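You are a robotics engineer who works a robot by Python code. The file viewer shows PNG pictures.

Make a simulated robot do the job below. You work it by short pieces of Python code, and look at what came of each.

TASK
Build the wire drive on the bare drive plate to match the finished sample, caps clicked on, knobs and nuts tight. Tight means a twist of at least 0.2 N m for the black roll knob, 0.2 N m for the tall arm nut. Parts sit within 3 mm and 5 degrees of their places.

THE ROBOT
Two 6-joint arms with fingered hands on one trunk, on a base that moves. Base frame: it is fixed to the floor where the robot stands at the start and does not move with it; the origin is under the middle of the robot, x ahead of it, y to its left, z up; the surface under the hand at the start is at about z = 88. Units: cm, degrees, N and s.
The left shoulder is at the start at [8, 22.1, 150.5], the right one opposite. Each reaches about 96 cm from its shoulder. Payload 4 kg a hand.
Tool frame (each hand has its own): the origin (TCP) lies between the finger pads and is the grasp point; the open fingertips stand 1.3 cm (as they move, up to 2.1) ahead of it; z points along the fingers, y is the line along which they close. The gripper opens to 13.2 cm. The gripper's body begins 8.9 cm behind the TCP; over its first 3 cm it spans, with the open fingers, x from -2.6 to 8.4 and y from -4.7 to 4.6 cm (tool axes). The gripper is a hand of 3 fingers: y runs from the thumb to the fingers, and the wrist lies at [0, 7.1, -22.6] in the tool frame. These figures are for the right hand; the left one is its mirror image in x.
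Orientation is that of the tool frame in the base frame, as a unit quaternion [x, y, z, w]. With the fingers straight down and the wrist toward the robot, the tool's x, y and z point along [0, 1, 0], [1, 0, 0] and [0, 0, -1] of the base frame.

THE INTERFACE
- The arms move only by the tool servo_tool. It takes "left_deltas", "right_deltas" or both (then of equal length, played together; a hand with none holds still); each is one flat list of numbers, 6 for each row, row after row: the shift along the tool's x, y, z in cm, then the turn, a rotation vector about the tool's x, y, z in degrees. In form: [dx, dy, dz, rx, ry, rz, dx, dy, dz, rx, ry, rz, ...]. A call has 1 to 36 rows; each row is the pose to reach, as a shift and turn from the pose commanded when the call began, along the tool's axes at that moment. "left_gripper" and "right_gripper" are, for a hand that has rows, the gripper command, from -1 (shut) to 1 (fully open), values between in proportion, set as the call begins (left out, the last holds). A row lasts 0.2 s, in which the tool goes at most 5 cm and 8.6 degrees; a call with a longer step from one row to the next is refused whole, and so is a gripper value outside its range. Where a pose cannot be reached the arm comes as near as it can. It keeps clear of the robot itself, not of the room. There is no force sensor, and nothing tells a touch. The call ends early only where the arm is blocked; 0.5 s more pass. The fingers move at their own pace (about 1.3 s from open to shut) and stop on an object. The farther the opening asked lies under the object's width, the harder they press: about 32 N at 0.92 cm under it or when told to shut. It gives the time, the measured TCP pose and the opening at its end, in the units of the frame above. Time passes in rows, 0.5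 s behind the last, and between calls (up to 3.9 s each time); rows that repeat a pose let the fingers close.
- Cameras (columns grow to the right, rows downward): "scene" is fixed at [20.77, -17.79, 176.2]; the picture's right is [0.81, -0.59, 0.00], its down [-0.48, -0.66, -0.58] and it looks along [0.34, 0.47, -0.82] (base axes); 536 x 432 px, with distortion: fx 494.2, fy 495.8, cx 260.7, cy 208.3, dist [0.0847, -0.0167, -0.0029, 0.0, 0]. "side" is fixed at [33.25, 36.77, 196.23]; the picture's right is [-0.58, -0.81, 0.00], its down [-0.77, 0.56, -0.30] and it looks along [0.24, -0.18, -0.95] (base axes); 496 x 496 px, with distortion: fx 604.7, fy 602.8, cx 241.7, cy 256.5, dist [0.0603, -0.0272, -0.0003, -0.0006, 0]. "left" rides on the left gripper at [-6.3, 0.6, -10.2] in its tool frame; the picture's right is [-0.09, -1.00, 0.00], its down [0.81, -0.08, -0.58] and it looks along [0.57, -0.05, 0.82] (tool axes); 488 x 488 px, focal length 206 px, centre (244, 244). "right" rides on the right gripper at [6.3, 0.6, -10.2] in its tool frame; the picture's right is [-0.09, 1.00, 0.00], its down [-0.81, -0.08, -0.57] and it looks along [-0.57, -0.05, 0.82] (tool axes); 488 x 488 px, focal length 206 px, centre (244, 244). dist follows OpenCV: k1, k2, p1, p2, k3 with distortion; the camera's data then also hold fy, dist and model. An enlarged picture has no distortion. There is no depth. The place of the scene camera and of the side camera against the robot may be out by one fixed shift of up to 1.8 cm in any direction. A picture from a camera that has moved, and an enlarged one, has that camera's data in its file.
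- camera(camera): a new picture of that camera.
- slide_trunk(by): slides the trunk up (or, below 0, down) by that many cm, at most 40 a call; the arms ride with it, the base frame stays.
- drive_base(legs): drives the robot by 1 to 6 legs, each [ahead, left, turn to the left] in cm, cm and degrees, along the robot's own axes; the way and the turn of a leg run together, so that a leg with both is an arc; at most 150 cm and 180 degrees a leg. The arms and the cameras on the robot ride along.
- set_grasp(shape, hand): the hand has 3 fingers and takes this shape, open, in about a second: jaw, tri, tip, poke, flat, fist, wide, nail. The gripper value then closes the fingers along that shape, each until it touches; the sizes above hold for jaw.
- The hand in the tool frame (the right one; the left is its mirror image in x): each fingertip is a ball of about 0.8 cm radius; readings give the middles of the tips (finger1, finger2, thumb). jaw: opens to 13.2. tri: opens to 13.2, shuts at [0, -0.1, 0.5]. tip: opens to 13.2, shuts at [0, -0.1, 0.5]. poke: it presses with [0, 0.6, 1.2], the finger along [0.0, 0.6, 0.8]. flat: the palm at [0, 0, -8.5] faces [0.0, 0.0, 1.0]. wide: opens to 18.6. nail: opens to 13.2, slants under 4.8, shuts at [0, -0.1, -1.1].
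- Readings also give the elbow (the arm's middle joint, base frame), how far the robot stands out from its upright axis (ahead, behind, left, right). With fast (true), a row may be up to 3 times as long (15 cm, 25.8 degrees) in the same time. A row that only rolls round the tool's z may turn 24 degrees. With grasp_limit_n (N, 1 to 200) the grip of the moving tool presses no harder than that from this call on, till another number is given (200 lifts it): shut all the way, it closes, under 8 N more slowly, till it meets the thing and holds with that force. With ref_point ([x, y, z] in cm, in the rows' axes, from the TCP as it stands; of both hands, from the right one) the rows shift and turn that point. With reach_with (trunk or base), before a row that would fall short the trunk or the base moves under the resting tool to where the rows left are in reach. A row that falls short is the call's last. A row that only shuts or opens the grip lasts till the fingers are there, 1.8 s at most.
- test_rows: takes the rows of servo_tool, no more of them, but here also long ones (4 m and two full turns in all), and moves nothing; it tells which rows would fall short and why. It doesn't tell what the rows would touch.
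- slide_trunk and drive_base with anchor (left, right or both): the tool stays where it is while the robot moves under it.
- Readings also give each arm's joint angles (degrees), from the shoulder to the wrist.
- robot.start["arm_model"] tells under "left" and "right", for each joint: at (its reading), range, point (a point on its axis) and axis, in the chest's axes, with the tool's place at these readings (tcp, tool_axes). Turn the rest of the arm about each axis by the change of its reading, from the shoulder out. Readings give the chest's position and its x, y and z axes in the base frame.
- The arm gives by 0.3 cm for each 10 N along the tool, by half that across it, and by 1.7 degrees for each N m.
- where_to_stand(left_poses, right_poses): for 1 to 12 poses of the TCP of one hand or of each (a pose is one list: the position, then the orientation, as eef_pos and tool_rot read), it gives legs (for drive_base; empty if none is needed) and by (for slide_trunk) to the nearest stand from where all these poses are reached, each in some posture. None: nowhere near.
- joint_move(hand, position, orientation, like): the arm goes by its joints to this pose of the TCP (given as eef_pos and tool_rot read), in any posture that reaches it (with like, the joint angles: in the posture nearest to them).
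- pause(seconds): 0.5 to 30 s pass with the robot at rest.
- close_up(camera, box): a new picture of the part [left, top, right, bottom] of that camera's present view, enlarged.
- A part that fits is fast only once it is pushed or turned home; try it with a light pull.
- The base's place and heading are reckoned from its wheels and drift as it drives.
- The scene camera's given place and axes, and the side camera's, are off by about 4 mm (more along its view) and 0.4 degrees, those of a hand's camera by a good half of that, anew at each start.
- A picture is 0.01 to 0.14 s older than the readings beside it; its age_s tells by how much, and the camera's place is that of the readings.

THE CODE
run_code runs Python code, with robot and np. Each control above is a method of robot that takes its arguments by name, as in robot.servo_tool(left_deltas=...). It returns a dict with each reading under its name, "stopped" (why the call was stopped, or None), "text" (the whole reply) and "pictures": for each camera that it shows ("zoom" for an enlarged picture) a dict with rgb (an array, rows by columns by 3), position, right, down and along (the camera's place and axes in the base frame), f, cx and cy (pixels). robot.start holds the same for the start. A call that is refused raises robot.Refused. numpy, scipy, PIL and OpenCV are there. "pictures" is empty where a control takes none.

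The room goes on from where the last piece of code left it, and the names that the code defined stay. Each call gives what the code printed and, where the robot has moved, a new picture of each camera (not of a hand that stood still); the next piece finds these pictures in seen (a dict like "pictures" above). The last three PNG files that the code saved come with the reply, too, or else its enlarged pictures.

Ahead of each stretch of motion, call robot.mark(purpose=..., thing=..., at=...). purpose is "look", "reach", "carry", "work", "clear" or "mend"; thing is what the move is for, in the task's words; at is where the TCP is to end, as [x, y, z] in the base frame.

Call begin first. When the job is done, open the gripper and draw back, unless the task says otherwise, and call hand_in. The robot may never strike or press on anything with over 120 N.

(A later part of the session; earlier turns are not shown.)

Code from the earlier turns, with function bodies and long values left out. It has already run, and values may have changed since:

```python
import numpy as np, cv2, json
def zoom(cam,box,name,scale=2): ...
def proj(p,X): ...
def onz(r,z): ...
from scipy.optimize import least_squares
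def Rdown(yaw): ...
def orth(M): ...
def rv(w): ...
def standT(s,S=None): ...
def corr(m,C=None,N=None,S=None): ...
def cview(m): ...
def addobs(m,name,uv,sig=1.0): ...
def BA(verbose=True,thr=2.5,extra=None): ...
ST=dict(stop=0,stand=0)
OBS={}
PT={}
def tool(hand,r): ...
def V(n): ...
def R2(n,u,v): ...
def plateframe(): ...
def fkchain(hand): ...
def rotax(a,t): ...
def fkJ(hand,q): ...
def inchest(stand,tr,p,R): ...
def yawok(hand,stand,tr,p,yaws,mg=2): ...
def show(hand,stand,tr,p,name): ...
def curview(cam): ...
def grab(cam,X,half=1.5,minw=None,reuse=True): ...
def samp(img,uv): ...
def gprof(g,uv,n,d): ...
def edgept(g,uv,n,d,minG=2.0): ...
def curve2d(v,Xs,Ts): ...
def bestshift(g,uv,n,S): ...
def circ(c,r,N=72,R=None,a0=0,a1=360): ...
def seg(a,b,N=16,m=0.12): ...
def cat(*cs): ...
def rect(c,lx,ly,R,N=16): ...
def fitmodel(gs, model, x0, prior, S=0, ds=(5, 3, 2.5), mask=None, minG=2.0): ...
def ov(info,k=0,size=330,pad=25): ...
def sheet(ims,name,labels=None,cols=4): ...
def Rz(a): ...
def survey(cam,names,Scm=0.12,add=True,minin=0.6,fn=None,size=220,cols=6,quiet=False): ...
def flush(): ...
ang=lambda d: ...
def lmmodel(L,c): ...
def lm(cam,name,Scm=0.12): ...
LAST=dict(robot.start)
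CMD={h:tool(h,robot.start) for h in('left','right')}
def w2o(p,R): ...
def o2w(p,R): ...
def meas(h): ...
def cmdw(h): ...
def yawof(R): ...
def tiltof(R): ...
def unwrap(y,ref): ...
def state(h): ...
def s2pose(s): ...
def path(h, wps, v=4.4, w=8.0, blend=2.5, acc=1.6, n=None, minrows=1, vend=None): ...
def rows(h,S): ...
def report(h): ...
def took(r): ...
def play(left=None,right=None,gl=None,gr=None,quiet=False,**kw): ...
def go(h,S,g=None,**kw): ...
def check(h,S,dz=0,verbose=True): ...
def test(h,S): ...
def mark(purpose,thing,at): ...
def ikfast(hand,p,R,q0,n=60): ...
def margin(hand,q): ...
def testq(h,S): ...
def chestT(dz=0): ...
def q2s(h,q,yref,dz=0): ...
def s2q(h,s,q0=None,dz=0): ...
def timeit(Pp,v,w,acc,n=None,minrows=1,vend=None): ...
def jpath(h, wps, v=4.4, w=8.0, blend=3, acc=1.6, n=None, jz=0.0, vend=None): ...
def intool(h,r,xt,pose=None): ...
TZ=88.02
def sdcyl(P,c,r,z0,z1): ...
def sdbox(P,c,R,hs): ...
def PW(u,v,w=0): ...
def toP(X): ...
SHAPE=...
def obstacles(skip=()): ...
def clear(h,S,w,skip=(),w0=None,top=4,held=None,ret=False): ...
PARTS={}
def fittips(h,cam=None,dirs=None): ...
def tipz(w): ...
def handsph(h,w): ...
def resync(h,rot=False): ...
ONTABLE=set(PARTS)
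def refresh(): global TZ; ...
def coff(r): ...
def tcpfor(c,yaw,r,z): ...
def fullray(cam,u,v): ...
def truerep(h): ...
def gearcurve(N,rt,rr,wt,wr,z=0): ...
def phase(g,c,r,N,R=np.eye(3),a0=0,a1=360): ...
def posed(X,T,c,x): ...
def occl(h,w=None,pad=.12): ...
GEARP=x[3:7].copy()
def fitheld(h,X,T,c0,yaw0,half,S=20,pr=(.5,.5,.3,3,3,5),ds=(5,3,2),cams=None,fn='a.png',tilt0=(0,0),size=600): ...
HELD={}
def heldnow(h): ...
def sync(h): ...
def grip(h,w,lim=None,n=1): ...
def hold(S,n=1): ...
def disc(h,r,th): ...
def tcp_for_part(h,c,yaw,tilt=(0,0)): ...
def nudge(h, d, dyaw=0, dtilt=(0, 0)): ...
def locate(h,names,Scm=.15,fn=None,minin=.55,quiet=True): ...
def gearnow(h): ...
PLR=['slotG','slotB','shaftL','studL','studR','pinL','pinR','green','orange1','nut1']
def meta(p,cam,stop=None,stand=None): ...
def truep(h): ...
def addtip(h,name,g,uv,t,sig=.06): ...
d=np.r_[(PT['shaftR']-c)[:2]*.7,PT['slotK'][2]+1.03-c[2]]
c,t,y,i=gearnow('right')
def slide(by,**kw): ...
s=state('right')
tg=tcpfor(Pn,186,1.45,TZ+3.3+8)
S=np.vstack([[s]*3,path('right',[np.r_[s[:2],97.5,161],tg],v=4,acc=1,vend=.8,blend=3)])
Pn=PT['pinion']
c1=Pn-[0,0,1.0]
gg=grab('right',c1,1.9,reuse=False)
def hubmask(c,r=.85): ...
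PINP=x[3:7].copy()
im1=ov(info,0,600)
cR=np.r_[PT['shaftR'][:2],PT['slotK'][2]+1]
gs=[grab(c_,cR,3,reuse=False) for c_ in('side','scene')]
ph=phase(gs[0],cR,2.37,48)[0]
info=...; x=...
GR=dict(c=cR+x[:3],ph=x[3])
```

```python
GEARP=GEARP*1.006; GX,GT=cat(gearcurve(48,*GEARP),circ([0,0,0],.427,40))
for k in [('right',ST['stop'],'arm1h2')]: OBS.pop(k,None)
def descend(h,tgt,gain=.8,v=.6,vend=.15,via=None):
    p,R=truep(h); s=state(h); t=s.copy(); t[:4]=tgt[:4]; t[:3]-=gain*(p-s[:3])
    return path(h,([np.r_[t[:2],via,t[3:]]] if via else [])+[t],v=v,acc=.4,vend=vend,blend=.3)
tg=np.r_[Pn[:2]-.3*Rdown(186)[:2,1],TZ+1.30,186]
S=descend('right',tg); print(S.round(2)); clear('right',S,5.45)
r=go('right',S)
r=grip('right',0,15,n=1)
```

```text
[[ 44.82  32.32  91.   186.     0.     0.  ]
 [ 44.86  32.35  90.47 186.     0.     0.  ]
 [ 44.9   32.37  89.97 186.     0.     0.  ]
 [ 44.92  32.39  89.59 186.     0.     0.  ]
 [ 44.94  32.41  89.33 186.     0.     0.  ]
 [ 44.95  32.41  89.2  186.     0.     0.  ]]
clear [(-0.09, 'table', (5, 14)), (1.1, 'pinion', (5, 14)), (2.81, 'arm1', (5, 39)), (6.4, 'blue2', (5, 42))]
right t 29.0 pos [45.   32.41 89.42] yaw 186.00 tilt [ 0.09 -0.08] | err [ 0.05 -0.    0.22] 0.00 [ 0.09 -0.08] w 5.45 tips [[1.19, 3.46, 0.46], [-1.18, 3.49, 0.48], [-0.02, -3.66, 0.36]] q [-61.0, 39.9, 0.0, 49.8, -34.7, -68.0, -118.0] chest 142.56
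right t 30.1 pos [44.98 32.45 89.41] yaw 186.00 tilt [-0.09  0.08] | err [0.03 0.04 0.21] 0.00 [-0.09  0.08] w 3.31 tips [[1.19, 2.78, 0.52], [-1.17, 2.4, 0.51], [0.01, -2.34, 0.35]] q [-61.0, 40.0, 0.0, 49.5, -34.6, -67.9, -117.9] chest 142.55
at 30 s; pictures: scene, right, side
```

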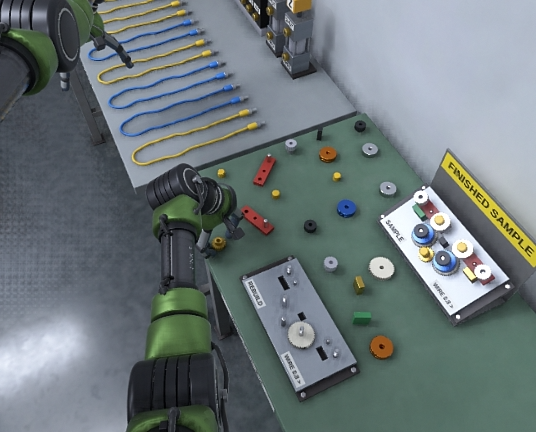

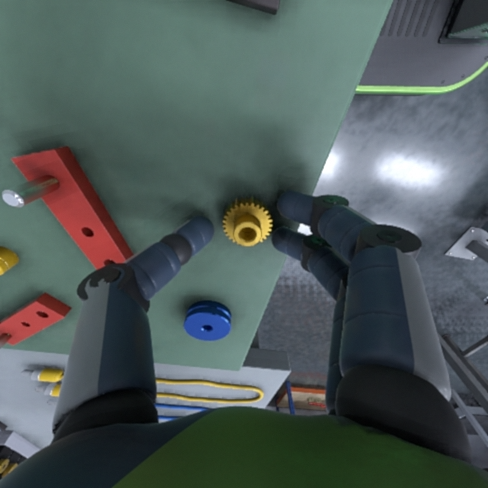

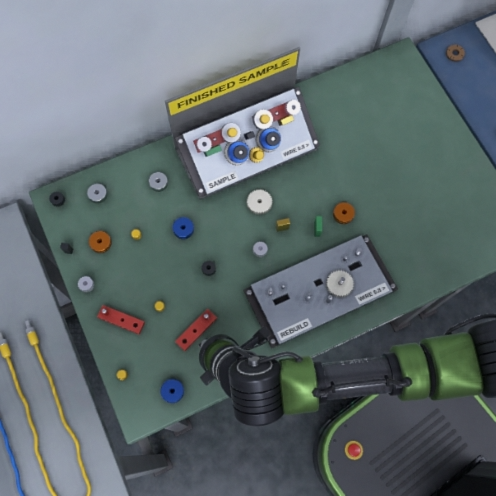

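```python
locate('right',['blue2','arm1h1','arm1pin','arm2h1','arm2h2'],Scm=.25,fn='b.png')
PX,PTt=cat(gearcurve(28,*PINP,z=-1.0),circ([0,0,0],.512,30),circ([0,0,-.095],.428,30),circ([0,0,0],.80,30))
def pinnow(h,c0):
    gg=grab(h,c0-[0,0,.5],2.0,reuse=False)
    xh,ih=fitmodel([gg],lambda x:cat(circ(c0+[x[0],x[1],0],.512,40),circ(c0+[x[0],x[1],-.095],.428,40)),[0,0],[1,1],40,(4,3,2)); c0=c0+[xh[0],xh[1],0]
    v=cview(gg); a=ang(v['position']-c0); ph=phase(gg,c0-[0,0,1],1.37,28,a0=a-64.29,a1=a+64.29)[0]
    oc=occl(h,pad=.2); hm=hubmask(c0,.92); X,T=PX[:-30],PTt[:-30]
    x,info=fitmodel([gg],lambda x:posed(X,T,c0,x),[0,0,0,0,0,ph],(.5,.5,.3,3,3,5),0,(5,3,2,2),mask=lambda g,v,X_:(oc(g,v,X_)&hm(g,v,X_))|(X[:,2]>-.5))
    c=c0+x[:3]; p,R=truep(h); Rp=rv(np.radians(np.r_[x[3:5],0]))@Rz(x[5]); HELD[h]=(R.T@(c-p),R.T@Rp)
    print('part',c.round(3),'tilt',x[3:5].round(2),'yaw %.2f'%x[5],'inl %.2f'%info['inl'],'in tool',HELD[h][0].round(3)); sheet([ov(info,0,600)],'a.png'); return c,x[3:5],x[5],info
pinnow('right',Pn); zoom('right',[170,150,330,310],'g2')
```

```text
seen ['blue2', 'arm1h1', 'arm1pin', 'arm2h1', 'arm2h2'] bad []
true [45.004 32.425 89.411] yaw 185.99 tilt [-0.05  0.04] true-cmd [0.052 0.011 0.215] TZ 87.972
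part [44.692 32.321 89.986] tilt [0.02 0.07] yaw 1.92 inl 0.78 in tool [ 0.071  0.322 -0.575]
at 30 s; pictures: b.png, a.png, g2.png
```

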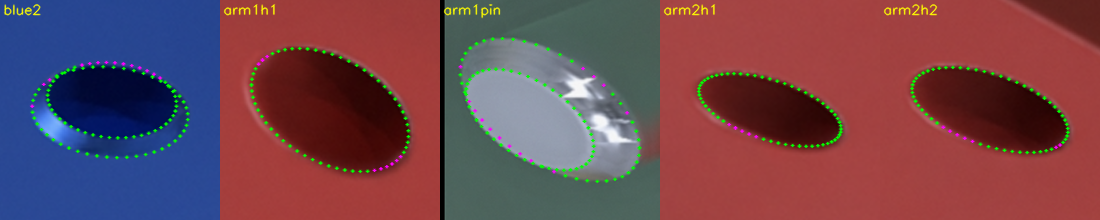

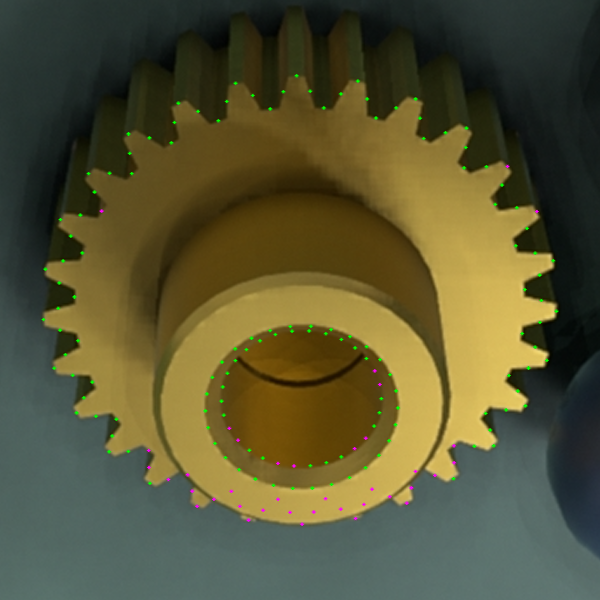

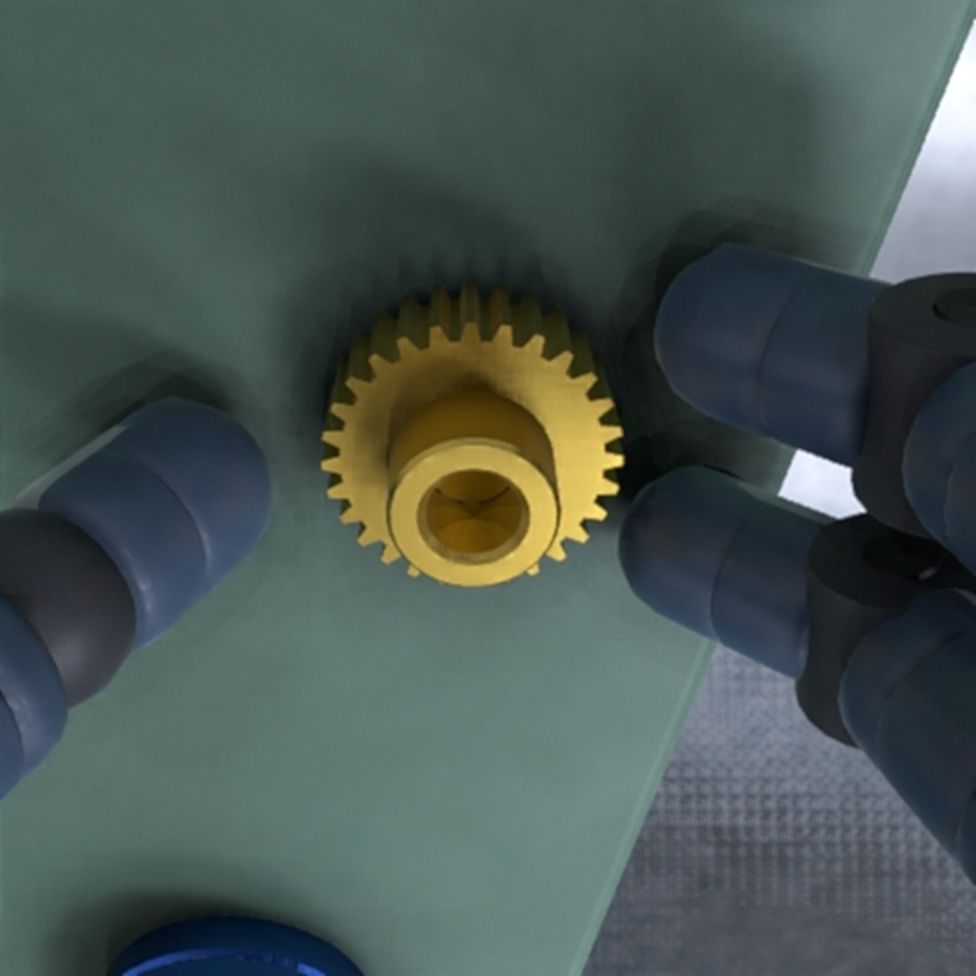

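```python
r=grip('right',0,15,n=3)
locate('right',['blue2','arm1h1','arm1pin','arm2h1','arm2h2'],Scm=.2)
pinnow('right',Pn); zoom('right',[170,150,330,310],'g2')
```

```text
right t 31.3 pos [45.07 32.45 89.49] yaw 185.91 tilt [ 0.01 -0.16] | err [0.12 0.04 0.29] -0.09 [ 0.01 -0.16] w 2.03 tips [[1.27, 1.95, 0.47], [-1.23, 1.82, 0.55], [0.04, -1.47, 0.32]] q [-61.0, 39.9, 0.0, 49.7, -34.8, -67.8, -117.8] chest 142.55
seen ['blue2', 'arm1h1', 'arm1pin', 'arm2h1', 'arm2h2'] bad []
true [45.033 32.427 89.377] yaw 185.99 tilt [ 0.01 -0.13] true-cmd [0.081 0.014 0.182] TZ 87.977
part [44.666 32.209 90.004] tilt [ 0.36 -0.04] yaw -5.87 inl 0.52 in tool [ 0.179  0.386 -0.628]
at 31 s; pictures: scene, right, side, a.png, g2.png
```

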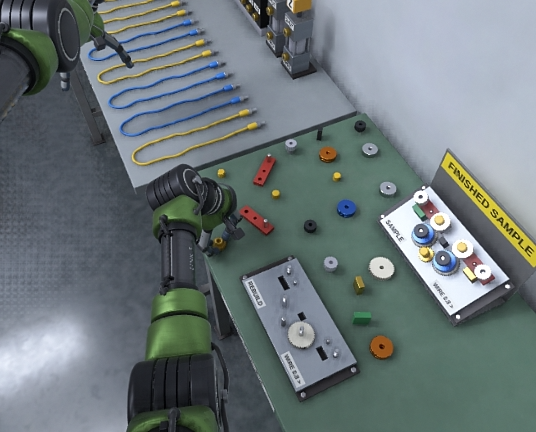

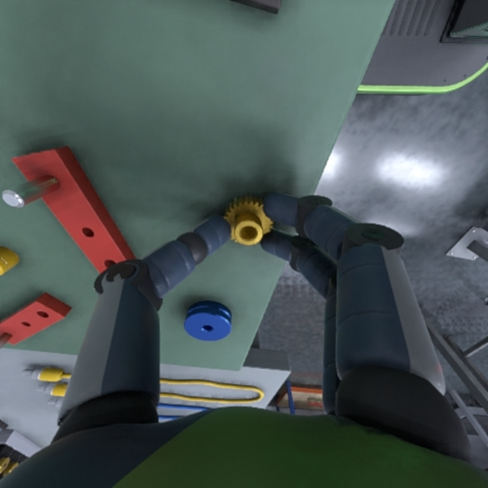

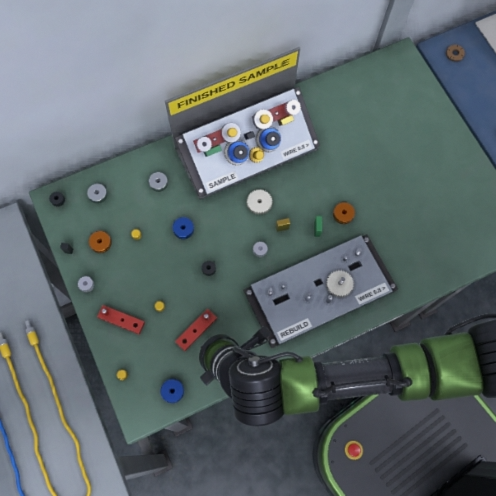

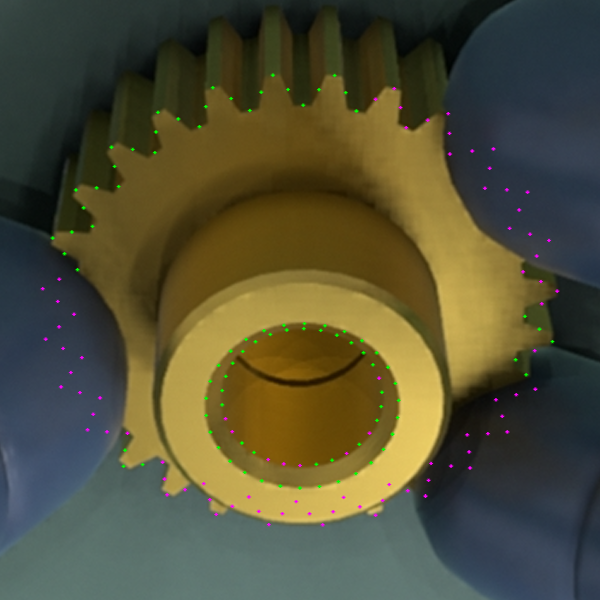

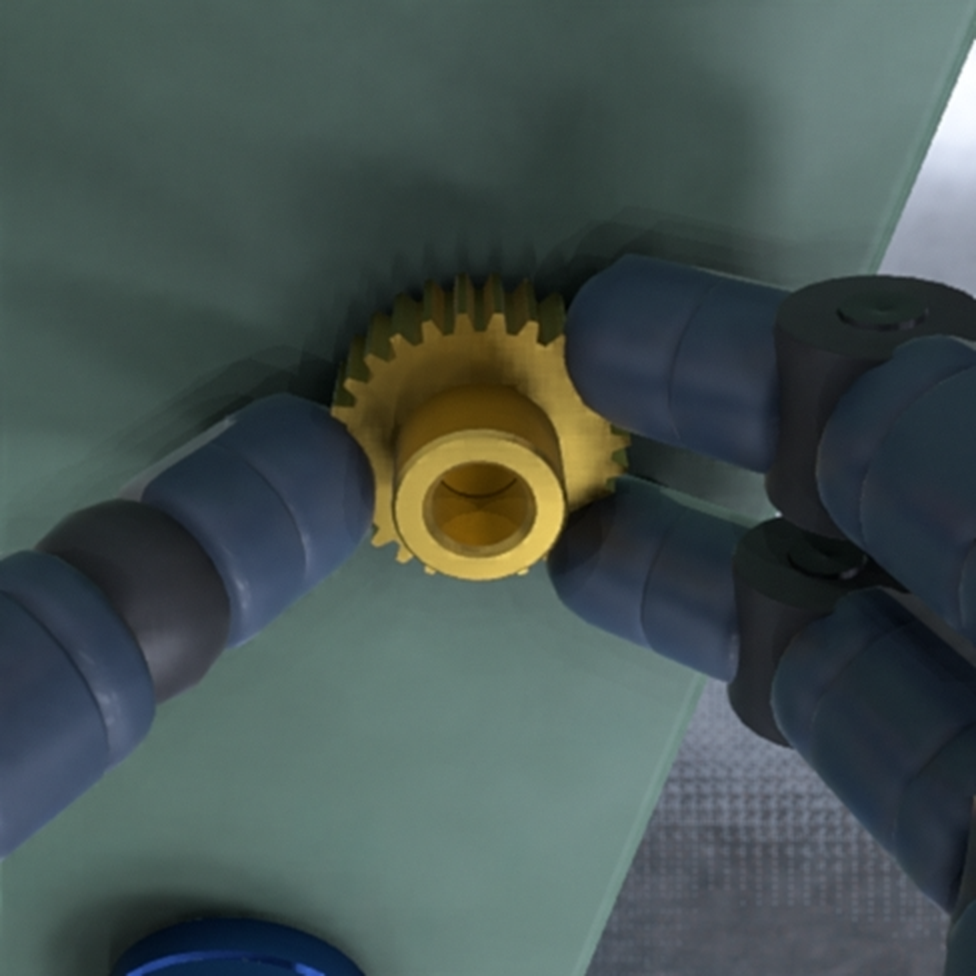

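```python
def meshdelta(cp,php,Np,cg,phg,Ng):
    a=ang(np.asarray(cg)-cp); f=(php-a)*Np/360+(phg-a-180)*Ng/360-.5; return -((f+.5)%1-.5)*360/Np
def drop(name):
    PARTS[name]=None; ONTABLE.discard(name)
drop('pinion'); c,t,y=heldnow('right'); s=state('right')
dy=meshdelta(PT['shaftP'],y,28,GR['c'],GR['ph'],48); print(dy)
if s[3]+dy>189: dy-=360/28
tg=tcp_for_part('right',PT['shaftP']+[0,0,2.35],s[3]+dy); tg[2]-=.05; print(tg)
S=hold(path('right',[np.r_[s[:2],96.3,s[3]],np.r_[tg[0],tg[1]+1,96.8,tg[3]],tg],v=4,acc=1,vend=.3,blend=3))
check('right',S); clear('right',S[3:],2.0,held=disc('right',1.5,2)); testq('right',S)
mark('carry','brass pinion',tg-[0,0,3.3,0,0,0])
r=go('right',S)
PLR=['slotG','slotK','slotB','shaftL','shaftR','studL','studR','pinL','pinR','green','brass','orange1','nut1','knob1']
locate('right',PLR,Scm=.2,fn='b.png'); c,t,y,i=pinnow('right',heldnow('right')[0]); print('off',(c-PT['shaftP']).round(3),'mesh',meshdelta(PT['shaftP'],y,28,GR['c'],GR['ph'],48))
```

```text
-1.6264114667049918
[ 44.89922347  10.35321507  94.17253561 184.37358853   0.           0.        ]
rows 17 ikerr 0.01 margin 26.5 qmin [ -61.   11.    0.   49.  -34.  -86. -142.] qmax [ -47.   41.    0.  103.  -26.  -68. -118.] qend [ -47.   11.    0.  103.  -26.  -83. -142.]
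clear [(0.3, 'shaftP', (12, 69)), (1.2, 'shaftL', (10, 44)), (1.91, 'shaftR', (12, 67)), (2.24, 'gear2', (12, 67))]
every row is in reach
right t 35.0 pos [44.99 10.3  94.1 ] yaw 184.46 tilt [0.08 0.08] | err [ 0.09 -0.05 -0.07] 0.08 [0.08 0.08] w 1.93 tips [[1.14, 1.87, 0.5], [-1.19, 1.64, 0.37], [-0.02, -1.34, 0.16]] q [-46.7, 10.4, 0.0, 103.9, -25.8, -83.0, -141.8] chest 142.58
seen ['slotK', 'slotB', 'shaftL', 'shaftR', 'pinR', 'nut1'] bad []
true [45.006 10.241 94.221] yaw 184.43 tilt [0.11 0.01] true-cmd [ 0.107 -0.112  0.048] TZ 87.969
part [44.989  9.837 94.796] tilt [-0.91  3.45] yaw -0.89 inl 0.27 in tool [ 0.401  0.048 -0.576]
off [ 0.464 -0.308  2.302] mesh 6.347340679240021
at 35 s; pictures: scene, right, side, b.png, a.png
```

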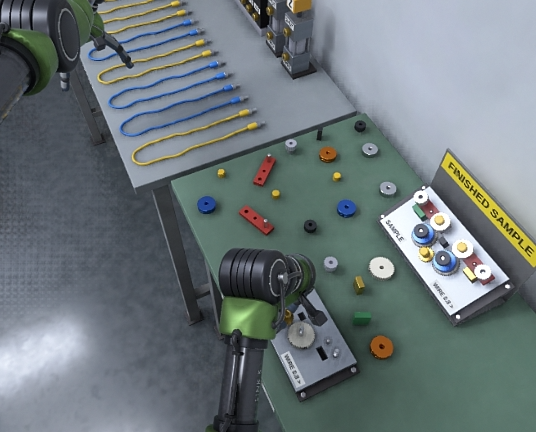

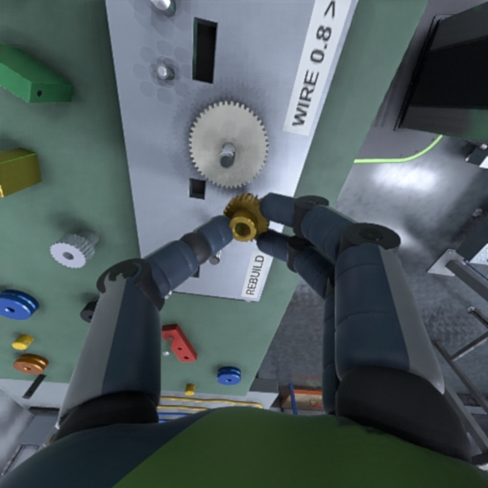

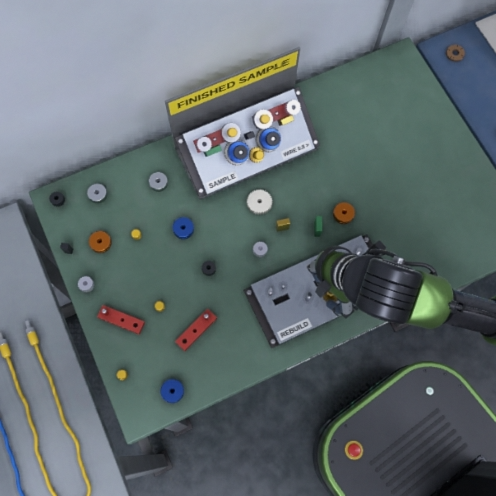

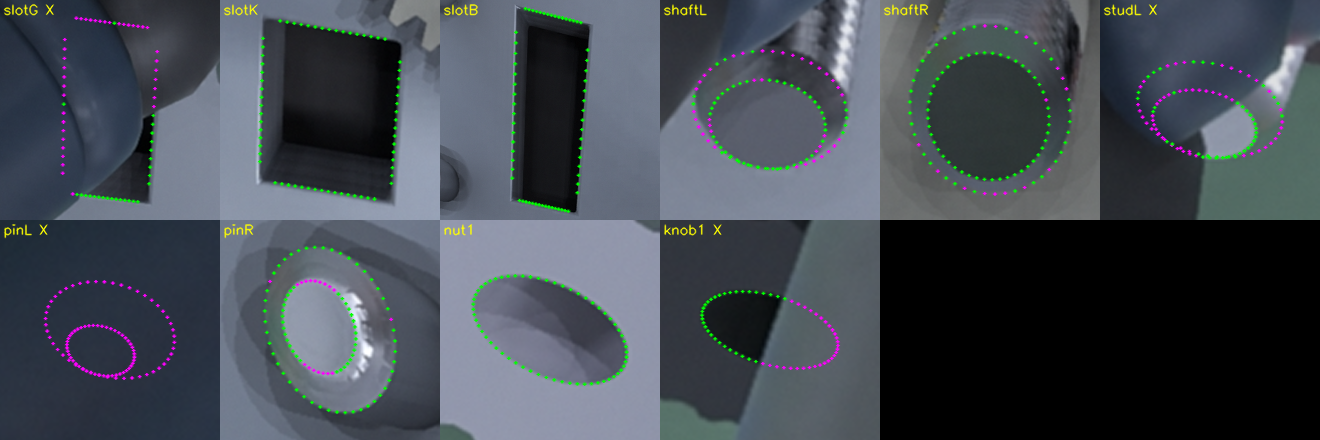

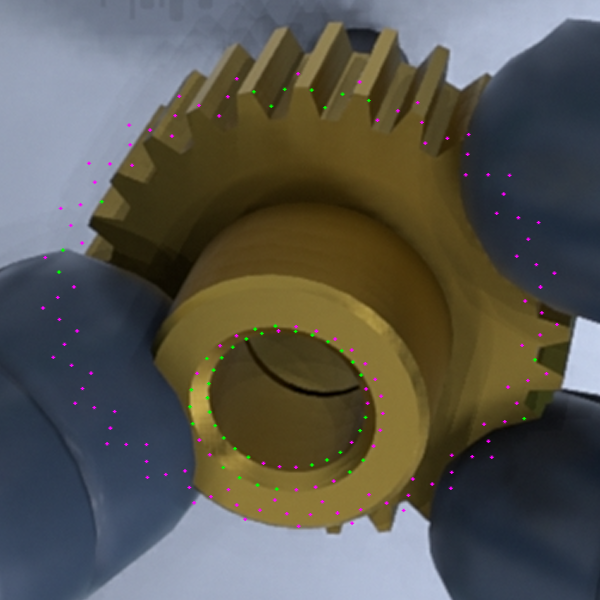

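```python
h='right'; c0=c.copy(); gg=grab(h,c0-[0,0,.5],2.0,reuse=False); oc=occl(h,pad=.05)
HX,HT=cat(circ([0,0,0],.512,40),circ([0,0,-.095],.428,40),circ([0,0,0],.77,40))
best=[]
for ty in (10,16,22,28):
  for tx in(-6,0,6):
    x,info=fitmodel([gg],lambda x:posed(HX,HT,c0,np.r_[x,0]),[0,0,0,tx,ty],(.5,.5,.3,10,10),20,(5,3,2))
    best.append((info['inl'],x,info))
best.sort(key=lambda a:-a[0])
for b in best[:4]: print(round(b[0],2),b[1].round(2))
x=best[0][1]; Rp=rv(np.radians(np.r_[x[3:5],0])); c1=c0+x[:3]; a=ang(cview(gg)['position']-c1)
ph=phase(gg,c1+Rp@[0,0,-1],1.37,28,R=Rp,a0=a-51.4,a1=a+51.4); print(ph)
X,T=cat(gearcurve(28,*PINP,z=-1.0),(HX,HT))
x,info=fitmodel([gg],lambda x:posed(X,T,c1,x),[0,0,0,x[3],x[4],ph[0]],(.5,.5,.3,5,5,5),0,(7,5,3,2,2),mask=lambda g,v,X_:oc(g,v,X_)|(X[:,2]>-.5))
print(c1+x[:3],x.round(2),info['inl']); sheet([ov(info,0,900)],'a.png')
zoom('scene',[260,290,350,365],'g2'); zoom('side',[295,260,378,343],'g3')
```

```text
0.68 [ 0.02  0.07 -0.1   0.32 11.45]
0.67 [ 0.02  0.07 -0.1   0.33 11.46]
0.63 [ 0.02  0.07 -0.1   0.11 11.33]
0.57 [ 0.01  0.01 -0.03  4.01  9.76]
(np.float64(6.205327694087029), np.float64(1.091253485699521))
[45.01205832  9.92451049 94.66922622] [ 0.    0.02 -0.03  0.28 11.03  3.46] 0.44396551724137934
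at 35 s; pictures: a.png, g2.png, g3.png
```

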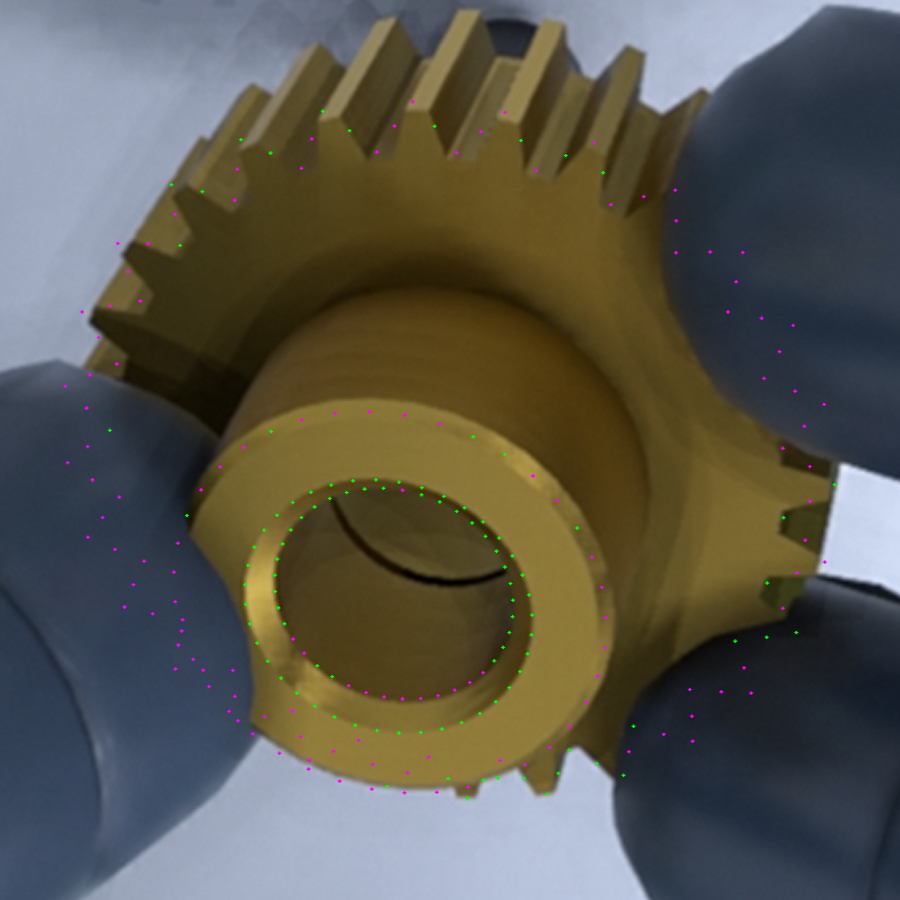

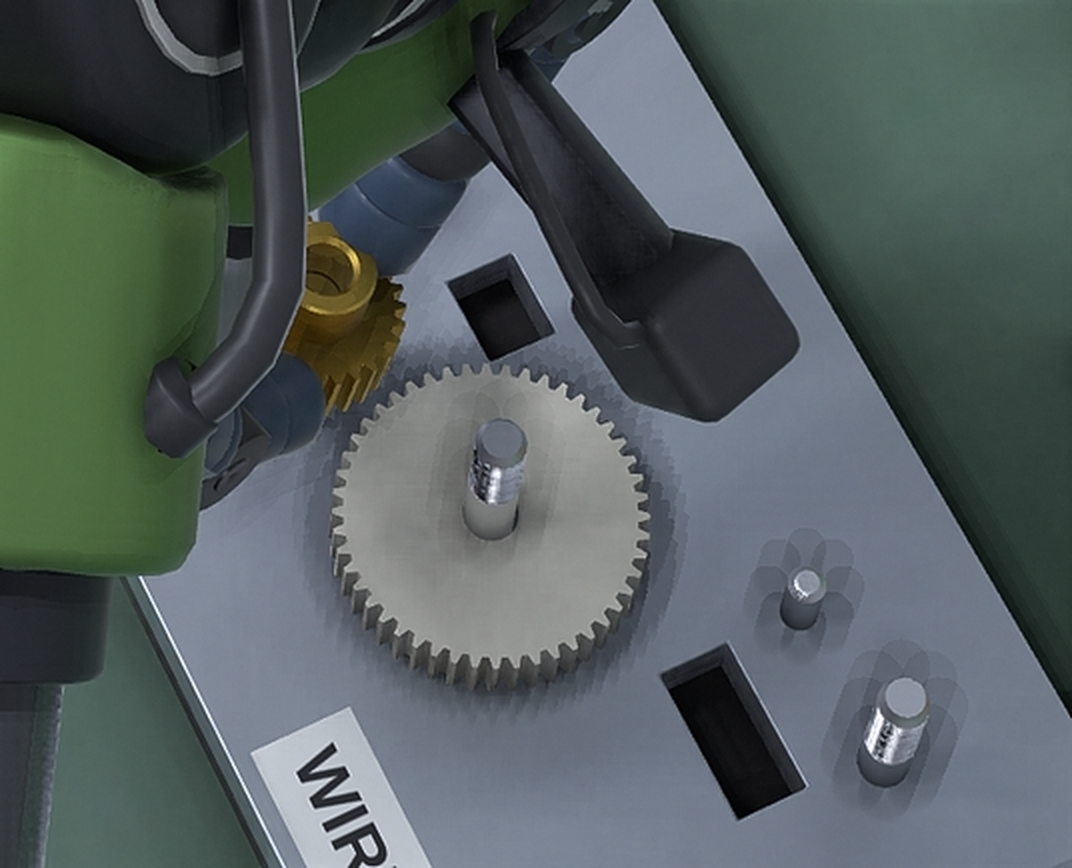

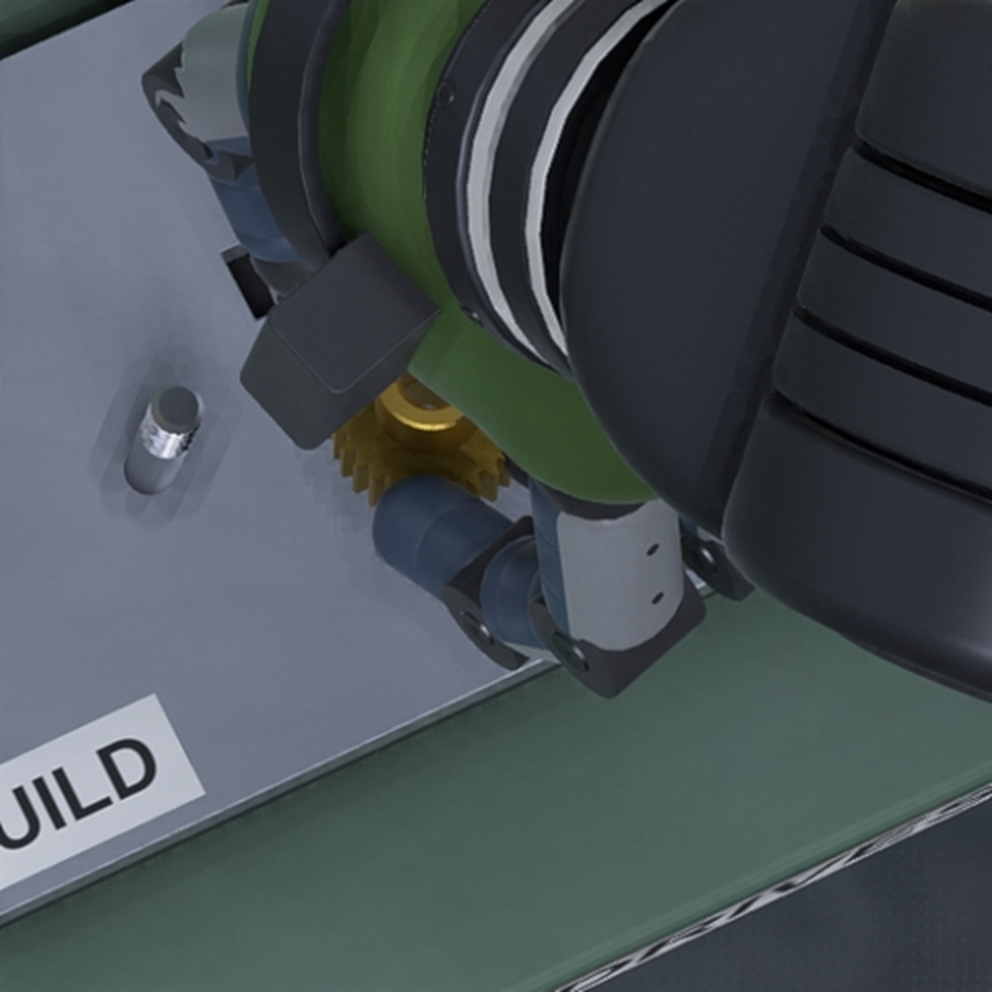

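```python
def unov(info,pts,size,k=0,pad=25):
    g=info['gs'][k]; uv=proj(info['vs'][k],info['X']); H,W=g['rgb'].shape[:2]; uu=np.clip(uv,0,[W,H]); c=(uu.min(0)+uu.max(0))/2; hh=(uu.max(0)-uu.min(0)).max()/2+pad; s=size/(2*hh)
    return np.array(pts,float)/s+c-hh
man=[((417,110),0,-1),((467,10),0,-2),((510,122),1,-1),((551,21),1,-2),((331,121),-1,-1),((388,20),-1,-2),((247,150),-2,-1),((176,197),-3,-1),((126,255),-4,-1),((93,318),-5,-1),((315,46),-2,-2),((633,50),2,-2)]
uv=unov(info,[m[0] for m in man]+[(387,606)],900); v=cview(gg)
for sg in(1,-1):
    Xm=np.array([[1.463*np.cos(sg*k*2*np.pi/28),1.463*np.sin(sg*k*2*np.pi/28),z] for _,k,z in man]+[[0,0,0]])
    s_=least_squares(lambda x:(proj(v,posed(Xm,Xm,c1,x)[0])-uv).ravel(),[0,0,0,0,20,a]); print(sg,s_.x.round(2),np.sqrt(np.mean(s_.fun**2)))
    if np.sqrt(np.mean(s_.fun**2))<5: x0=s_.x
X,T=cat(gearcurve(28,*PINP,z=-1.0),circ([0,0,0],.512,40),circ([0,0,-.095],.428,40))
x,info=fitmodel([gg],lambda x:posed(X,T,c1,x),x0,(.5,.5,.3,5,5,5),0,(4,3,2,2),mask=lambda g,v,X_:(oc(g,v,X_)&((X_-c1)@(v['position']-c1)*[1]>-1e9))|(X[:,2]>-.5))
cP=c1+x[:3]; Rp=rv(np.radians(np.r_[x[3:5],0]))@Rz(x[5]); p,R=truep(h); HELD[h]=(R.T@(cP-p),R.T@Rp)
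print(cP,x.round(2),info['inl'],'bottom',cP-2*Rp[:,2],PT['shaftP']); sheet([ov(info,0,900)],'a.png')
for t in LAST['right_fingertips']:
    q=Rp.T@(p+R@np.array(t)-cP); print('tip r %.2f z %.2f'%(np.hypot(*q[:2]),q[2]+2))
```

```text
1 [   0.03    0.78   -1.59 -125.48   37.59   58.81] 4.315288617486938
-1 [ -0.     0.14  -0.23   0.53  11.43 -86.36] 0.9176452952056848
[45.0152655   9.97148323 94.59345812] [  0.     0.06  -0.1    2.09  11.58 -86.78] 0.5885416666666666 bottom [44.61388487 10.04391271 92.63548786] [44.52563035 10.14488946 92.49370819]
tip r 1.89 z 0.82
tip r 2.02 z 0.88
tip r 1.46 z 1.73
at 35 s; pictures: a.png
```

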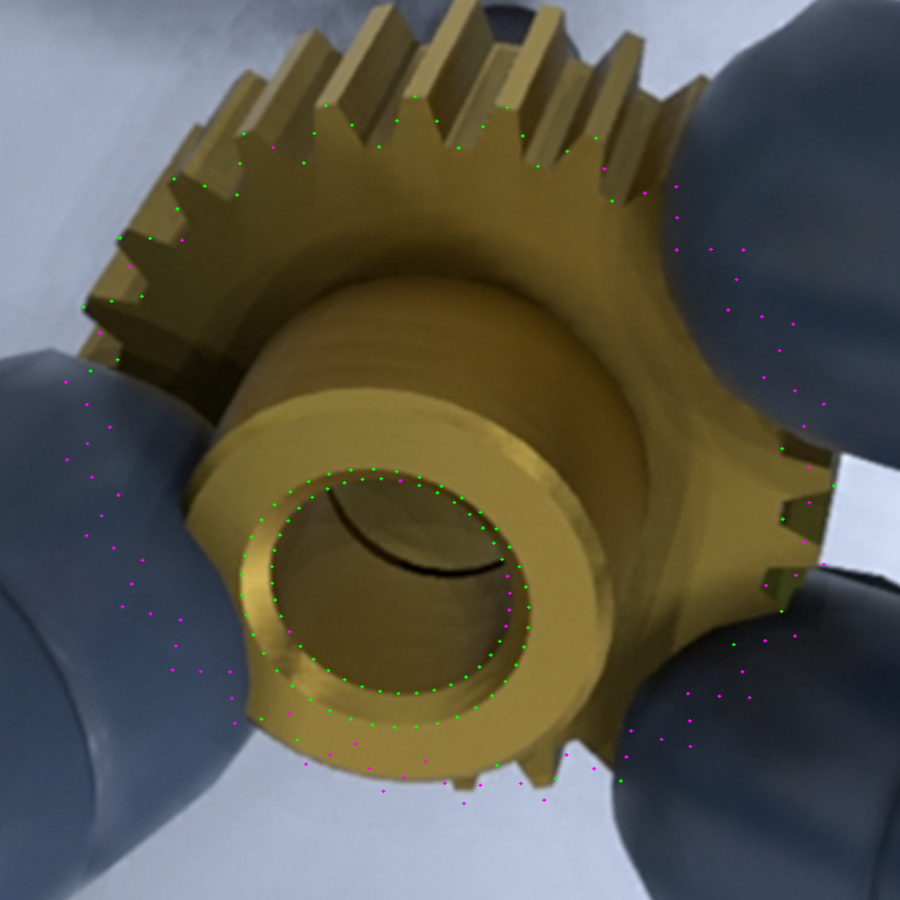

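```python
gT=gearcurve(28,*PINP,z=-1.0); gB=gearcurve(28,*PINP,z=-2.0)
PX,PTt=cat(gT,gB,circ([0,0,0],.512,40),circ([0,0,-.095],.428,40)); kind=np.r_[np.zeros(112),np.ones(112),2*np.ones(80)]; tipk=np.r_[np.tile([0,1,0,0],56),np.zeros(80)]>0
def pinfit(h,c0,x0,pr=(.5,.5,.3,5,5,5),S=0):
    gg=grab(h,c0-[0,0,.6],2.0,reuse=False); oc=occl(h,pad=.25); v=cview(gg)
    Rp=rv(np.radians(np.r_[x0[3:5],0]))@Rz(x0[5]); cam=Rp.T@(v['position']-c0-x0[:3]); u=cam[:2]/np.linalg.norm(cam[:2])
    cs=PX[:,:2]@u/np.linalg.norm(PX[:,:2],axis=1); hid=np.zeros(len(PX),bool)
    for z in np.linspace(-1,0,6):
        q=cam+(PX-cam)*((z-cam[2])/(PX[:,2]-cam[2]))[:,None]; hid|=(np.hypot(q[:,0],q[:,1])<.9)&(kind==0)
    keep=((kind==0)&~hid)|((kind==1)&tipk&(cs>.6))|(kind==2)
    X,T=PX[keep],PTt[keep]; kk=kind[keep]
    x,info=fitmodel([gg],lambda x:posed(X,T,c0,x),x0,pr,S,(6,4,3,2,2),mask=lambda g,v,X_:oc(g,v,X_)|(kk==2))
    c=c0+x[:3]; p,R=truep(h); Rp=rv(np.radians(np.r_[x[3:5],0]))@Rz(x[5]); HELD[h]=(R.T@(c-p),R.T@Rp)
    print('part',c.round(3),'tilt',x[3:5].round(2),'yaw %.2f'%x[5],'inl %.2f'%info['inl'],'in tool',HELD[h][0].round(3),'bottom',(c-2*Rp[:,2]).round(3)); sheet([ov(info,0,700)],'a.png'); return c,x[3:5],x[5],info
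c,t,y,i=pinfit('right',c1,x0)
def aim(h,ctop,pyaw,ptilt=(0,0)):
    # commanded state that puts the held part at ctop, level, with yaw pyaw (relative to the present true pose)
    p,R=truep(h); a,B=HELD[h]; Rp=rv(np.radians(np.r_[ptilt,0]))@Rz(pyaw); Rt=Rp@B.T; pt=np.asarray(ctop)-Rt@a
    s=state(h); pc,Rc=s2pose(s); Rn=Rt@R.T@Rc; return np.r_[pt+(pc-p),unwrap(yawof(Rn),s[3]),tiltof(Rn)]
dy=meshdelta(PT['shaftP'],y,28,GR['c'],GR['ph'],48); print(dy)
tg=aim('right',PT['shaftP']+[0,0,2.3],y+dy); print(tg,state('right'))
s=state('right'); S=hold(path('right',[(s+tg)/2+[0,0,.3,0,0,0],tg],v=1.5,w=3,acc=.5,vend=.2,blend=1)); check('right',S); clear('right',S,1.9); testq('right',S)
```

```text
part [45.016  9.981 94.577] tilt [ 2.11 11.3 ] yaw -86.99 inl 0.58 in tool [ 0.26   0.01  -0.357] bottom [44.624 10.054 92.618]
2.442995170701719
[ 44.46922539  10.50617285  94.38456157 186.8165837   -1.62799414 -11.37961901] [ 44.89922347  10.35321507  94.17253561 184.37358853   0.           0.        ]
rows 10 ikerr 0.01 margin 30.5 qmin [ -52.    6.    0.  103.  -36.  -82. -142.] qmax [ -47.   11.    0.  106.  -26.  -76. -139.] qend [ -52.    6.    0.  106.  -36.  -76. -139.]
clear [(0.98, 'shaftP', (0, 14)), (1.27, 'shaftL', (8, 44)), (2.32, 'shaftR', (0, 14)), (2.5, 'gear2', (8, 14))]
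every row is in reach
at 35 s; pictures: scene, side, a.png
```

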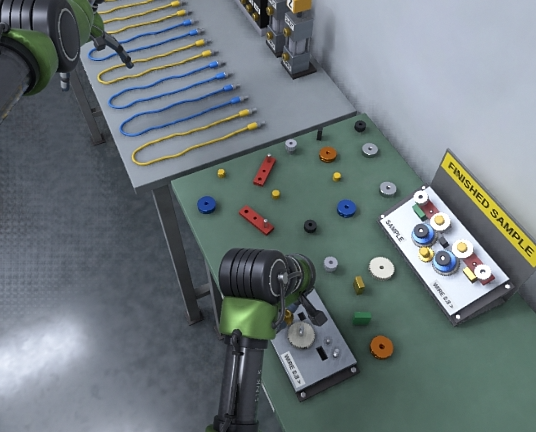

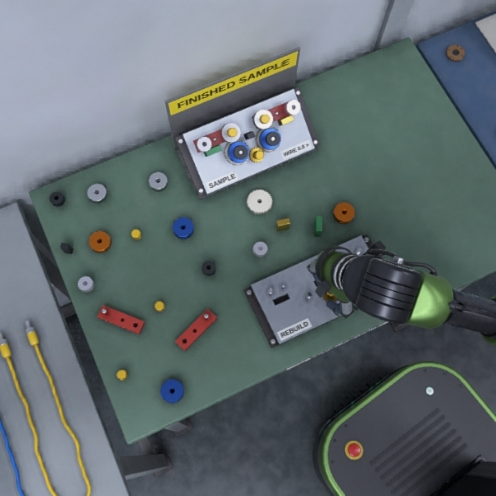

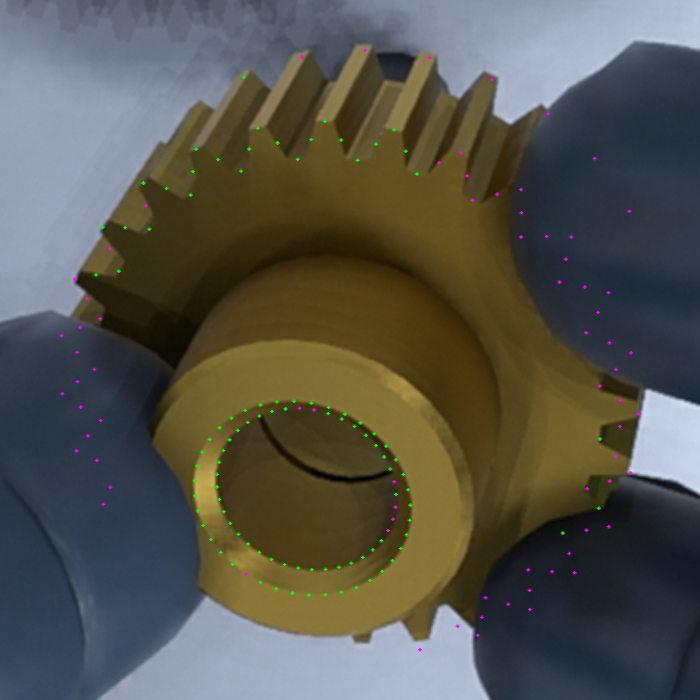

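```python
uv2=unov(i,[(363,641),(421,639),(301,498),(636,420),(631,458)],700)
for kk in ([13,12],[14,13],[15,14]):
    Xm=np.array([[1.463*np.cos(-k*2*np.pi/28),1.463*np.sin(-k*2*np.pi/28),z] for _,k,z in man]+[[1.463*np.cos(-k*2*np.pi/28),1.463*np.sin(-k*2*np.pi/28),-1] for k in kk]+[[0,0,0]])
    U=np.vstack([uv[:-1],uv2[:2],uv[-1:]])
    s_=least_squares(lambda x:(proj(v,posed(Xm,Xm,c1,x)[0])-U).ravel(),x0); print(kk,s_.x.round(2),np.sqrt(np.mean(s_.fun**2)))
    if np.sqrt(np.mean(s_.fun**2))<2: x1=s_.x
c,t,y,i=pinfit('right',c1,x1,pr=(.05,.05,.05,.7,.7,.7))
```

```text
[13, 12] [  0.04   0.15  -0.23   0.91   8.49 -91.58] 4.111167063809749
[14, 13] [ -0.01   0.12  -0.2    0.78  11.53 -86.18] 0.897914563696644
[15, 14] [ -0.05   0.05  -0.1    0.51  14.45 -80.87] 4.404257284311346
part [45.015  9.992 94.558] tilt [ 1.5  11.57] yaw -86.64 inl 0.57 in tool [ 0.249  0.01  -0.337] bottom [44.614 10.044 92.599]
at 35 s; pictures: a.png
```

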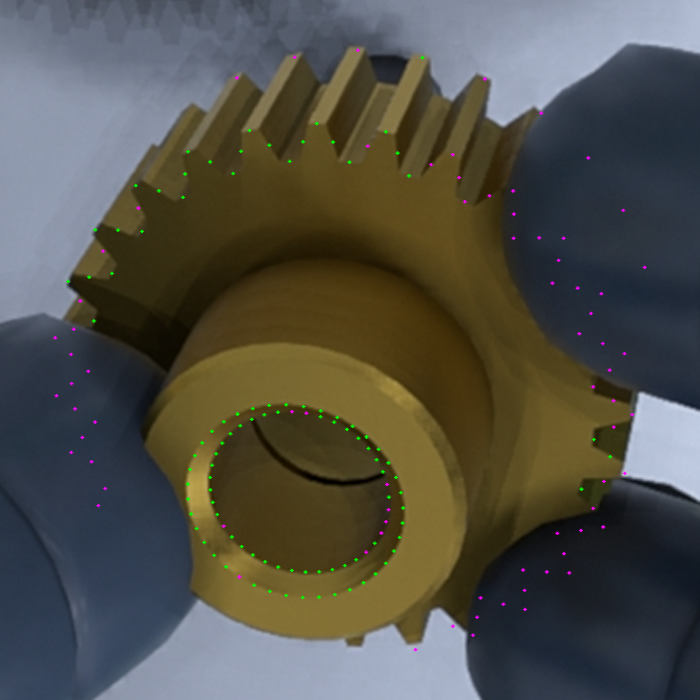

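```python
xa=(x1+np.r_[c-c1,t,y])/2; p,R=truep('right'); Rp=rv(np.radians(np.r_[xa[3:5],0]))@Rz(xa[5]); HELD['right']=(R.T@(c1+xa[:3]-p),R.T@Rp)
dy=meshdelta(PT['shaftP'],xa[5],28,GR['c'],GR['ph'],48)
tg=aim('right',PT['shaftP']+[0,0,2.2],xa[5]+dy); s=state('right')
S=hold(path('right',[(s+tg)/2+[0,0,.25,0,0,0],tg],v=1.5,w=3,acc=.5,vend=.2,blend=1))
mark('mend','brass pinion',tg-[0,0,3.2,0,0,0])
r=go('right',S)
locate('right',PLR,Scm=.2); c0,t0,y0=heldnow('right'); c,t,y,i=pinfit('right',c0,np.r_[0,0,0,t0,y0],pr=(.1,.1,.05,1,1,1),S=6); print(c0,t0,y0); print('off',(c-PT['shaftP']).round(3),'mesh',meshdelta(PT['shaftP'],y,28,GR['c'],GR['ph'],48))
zoom('scene',[260,290,350,365],'g2'); zoom('side',[295,260,378,343],'g3')
```

```text
right t 37.0 pos [44.49 10.54 94.34] yaw 186.11 tilt [ -0.93 -11.51] | err [0.02 0.06 0.  ] -0.13 [-0.16  0.07] w 1.77 tips [[1.21, 1.81, 0.33], [-1.2, 1.51, 0.37], [0.08, -1.36, 0.36]] q [-52.1, 5.5, 0.0, 107.2, -36.8, -75.7, -137.6] chest 142.58
seen ['slotK', 'slotB', 'shaftR', 'pinR', 'green', 'brass', 'nut1'] bad []
true [44.496 10.508 94.346] yaw 186.06 tilt [ -0.85 -11.58] true-cmd [0.027 0.024 0.007] TZ 87.957
part [44.562 10.266 94.677] tilt [0.29 1.11] yaw -85.65 inl 0.59 in tool [ 0.259 -0.104 -0.308] bottom [44.524 10.276 92.677]
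[44.44478922 10.28180011 94.65292124] [-0.14067699 -0.00754382] -84.79442725620305
off [0.039 0.122 2.195] mesh 1.1893098626469825
at 37 s; pictures: scene, right, side, a.png, g2.png, g3.png
```

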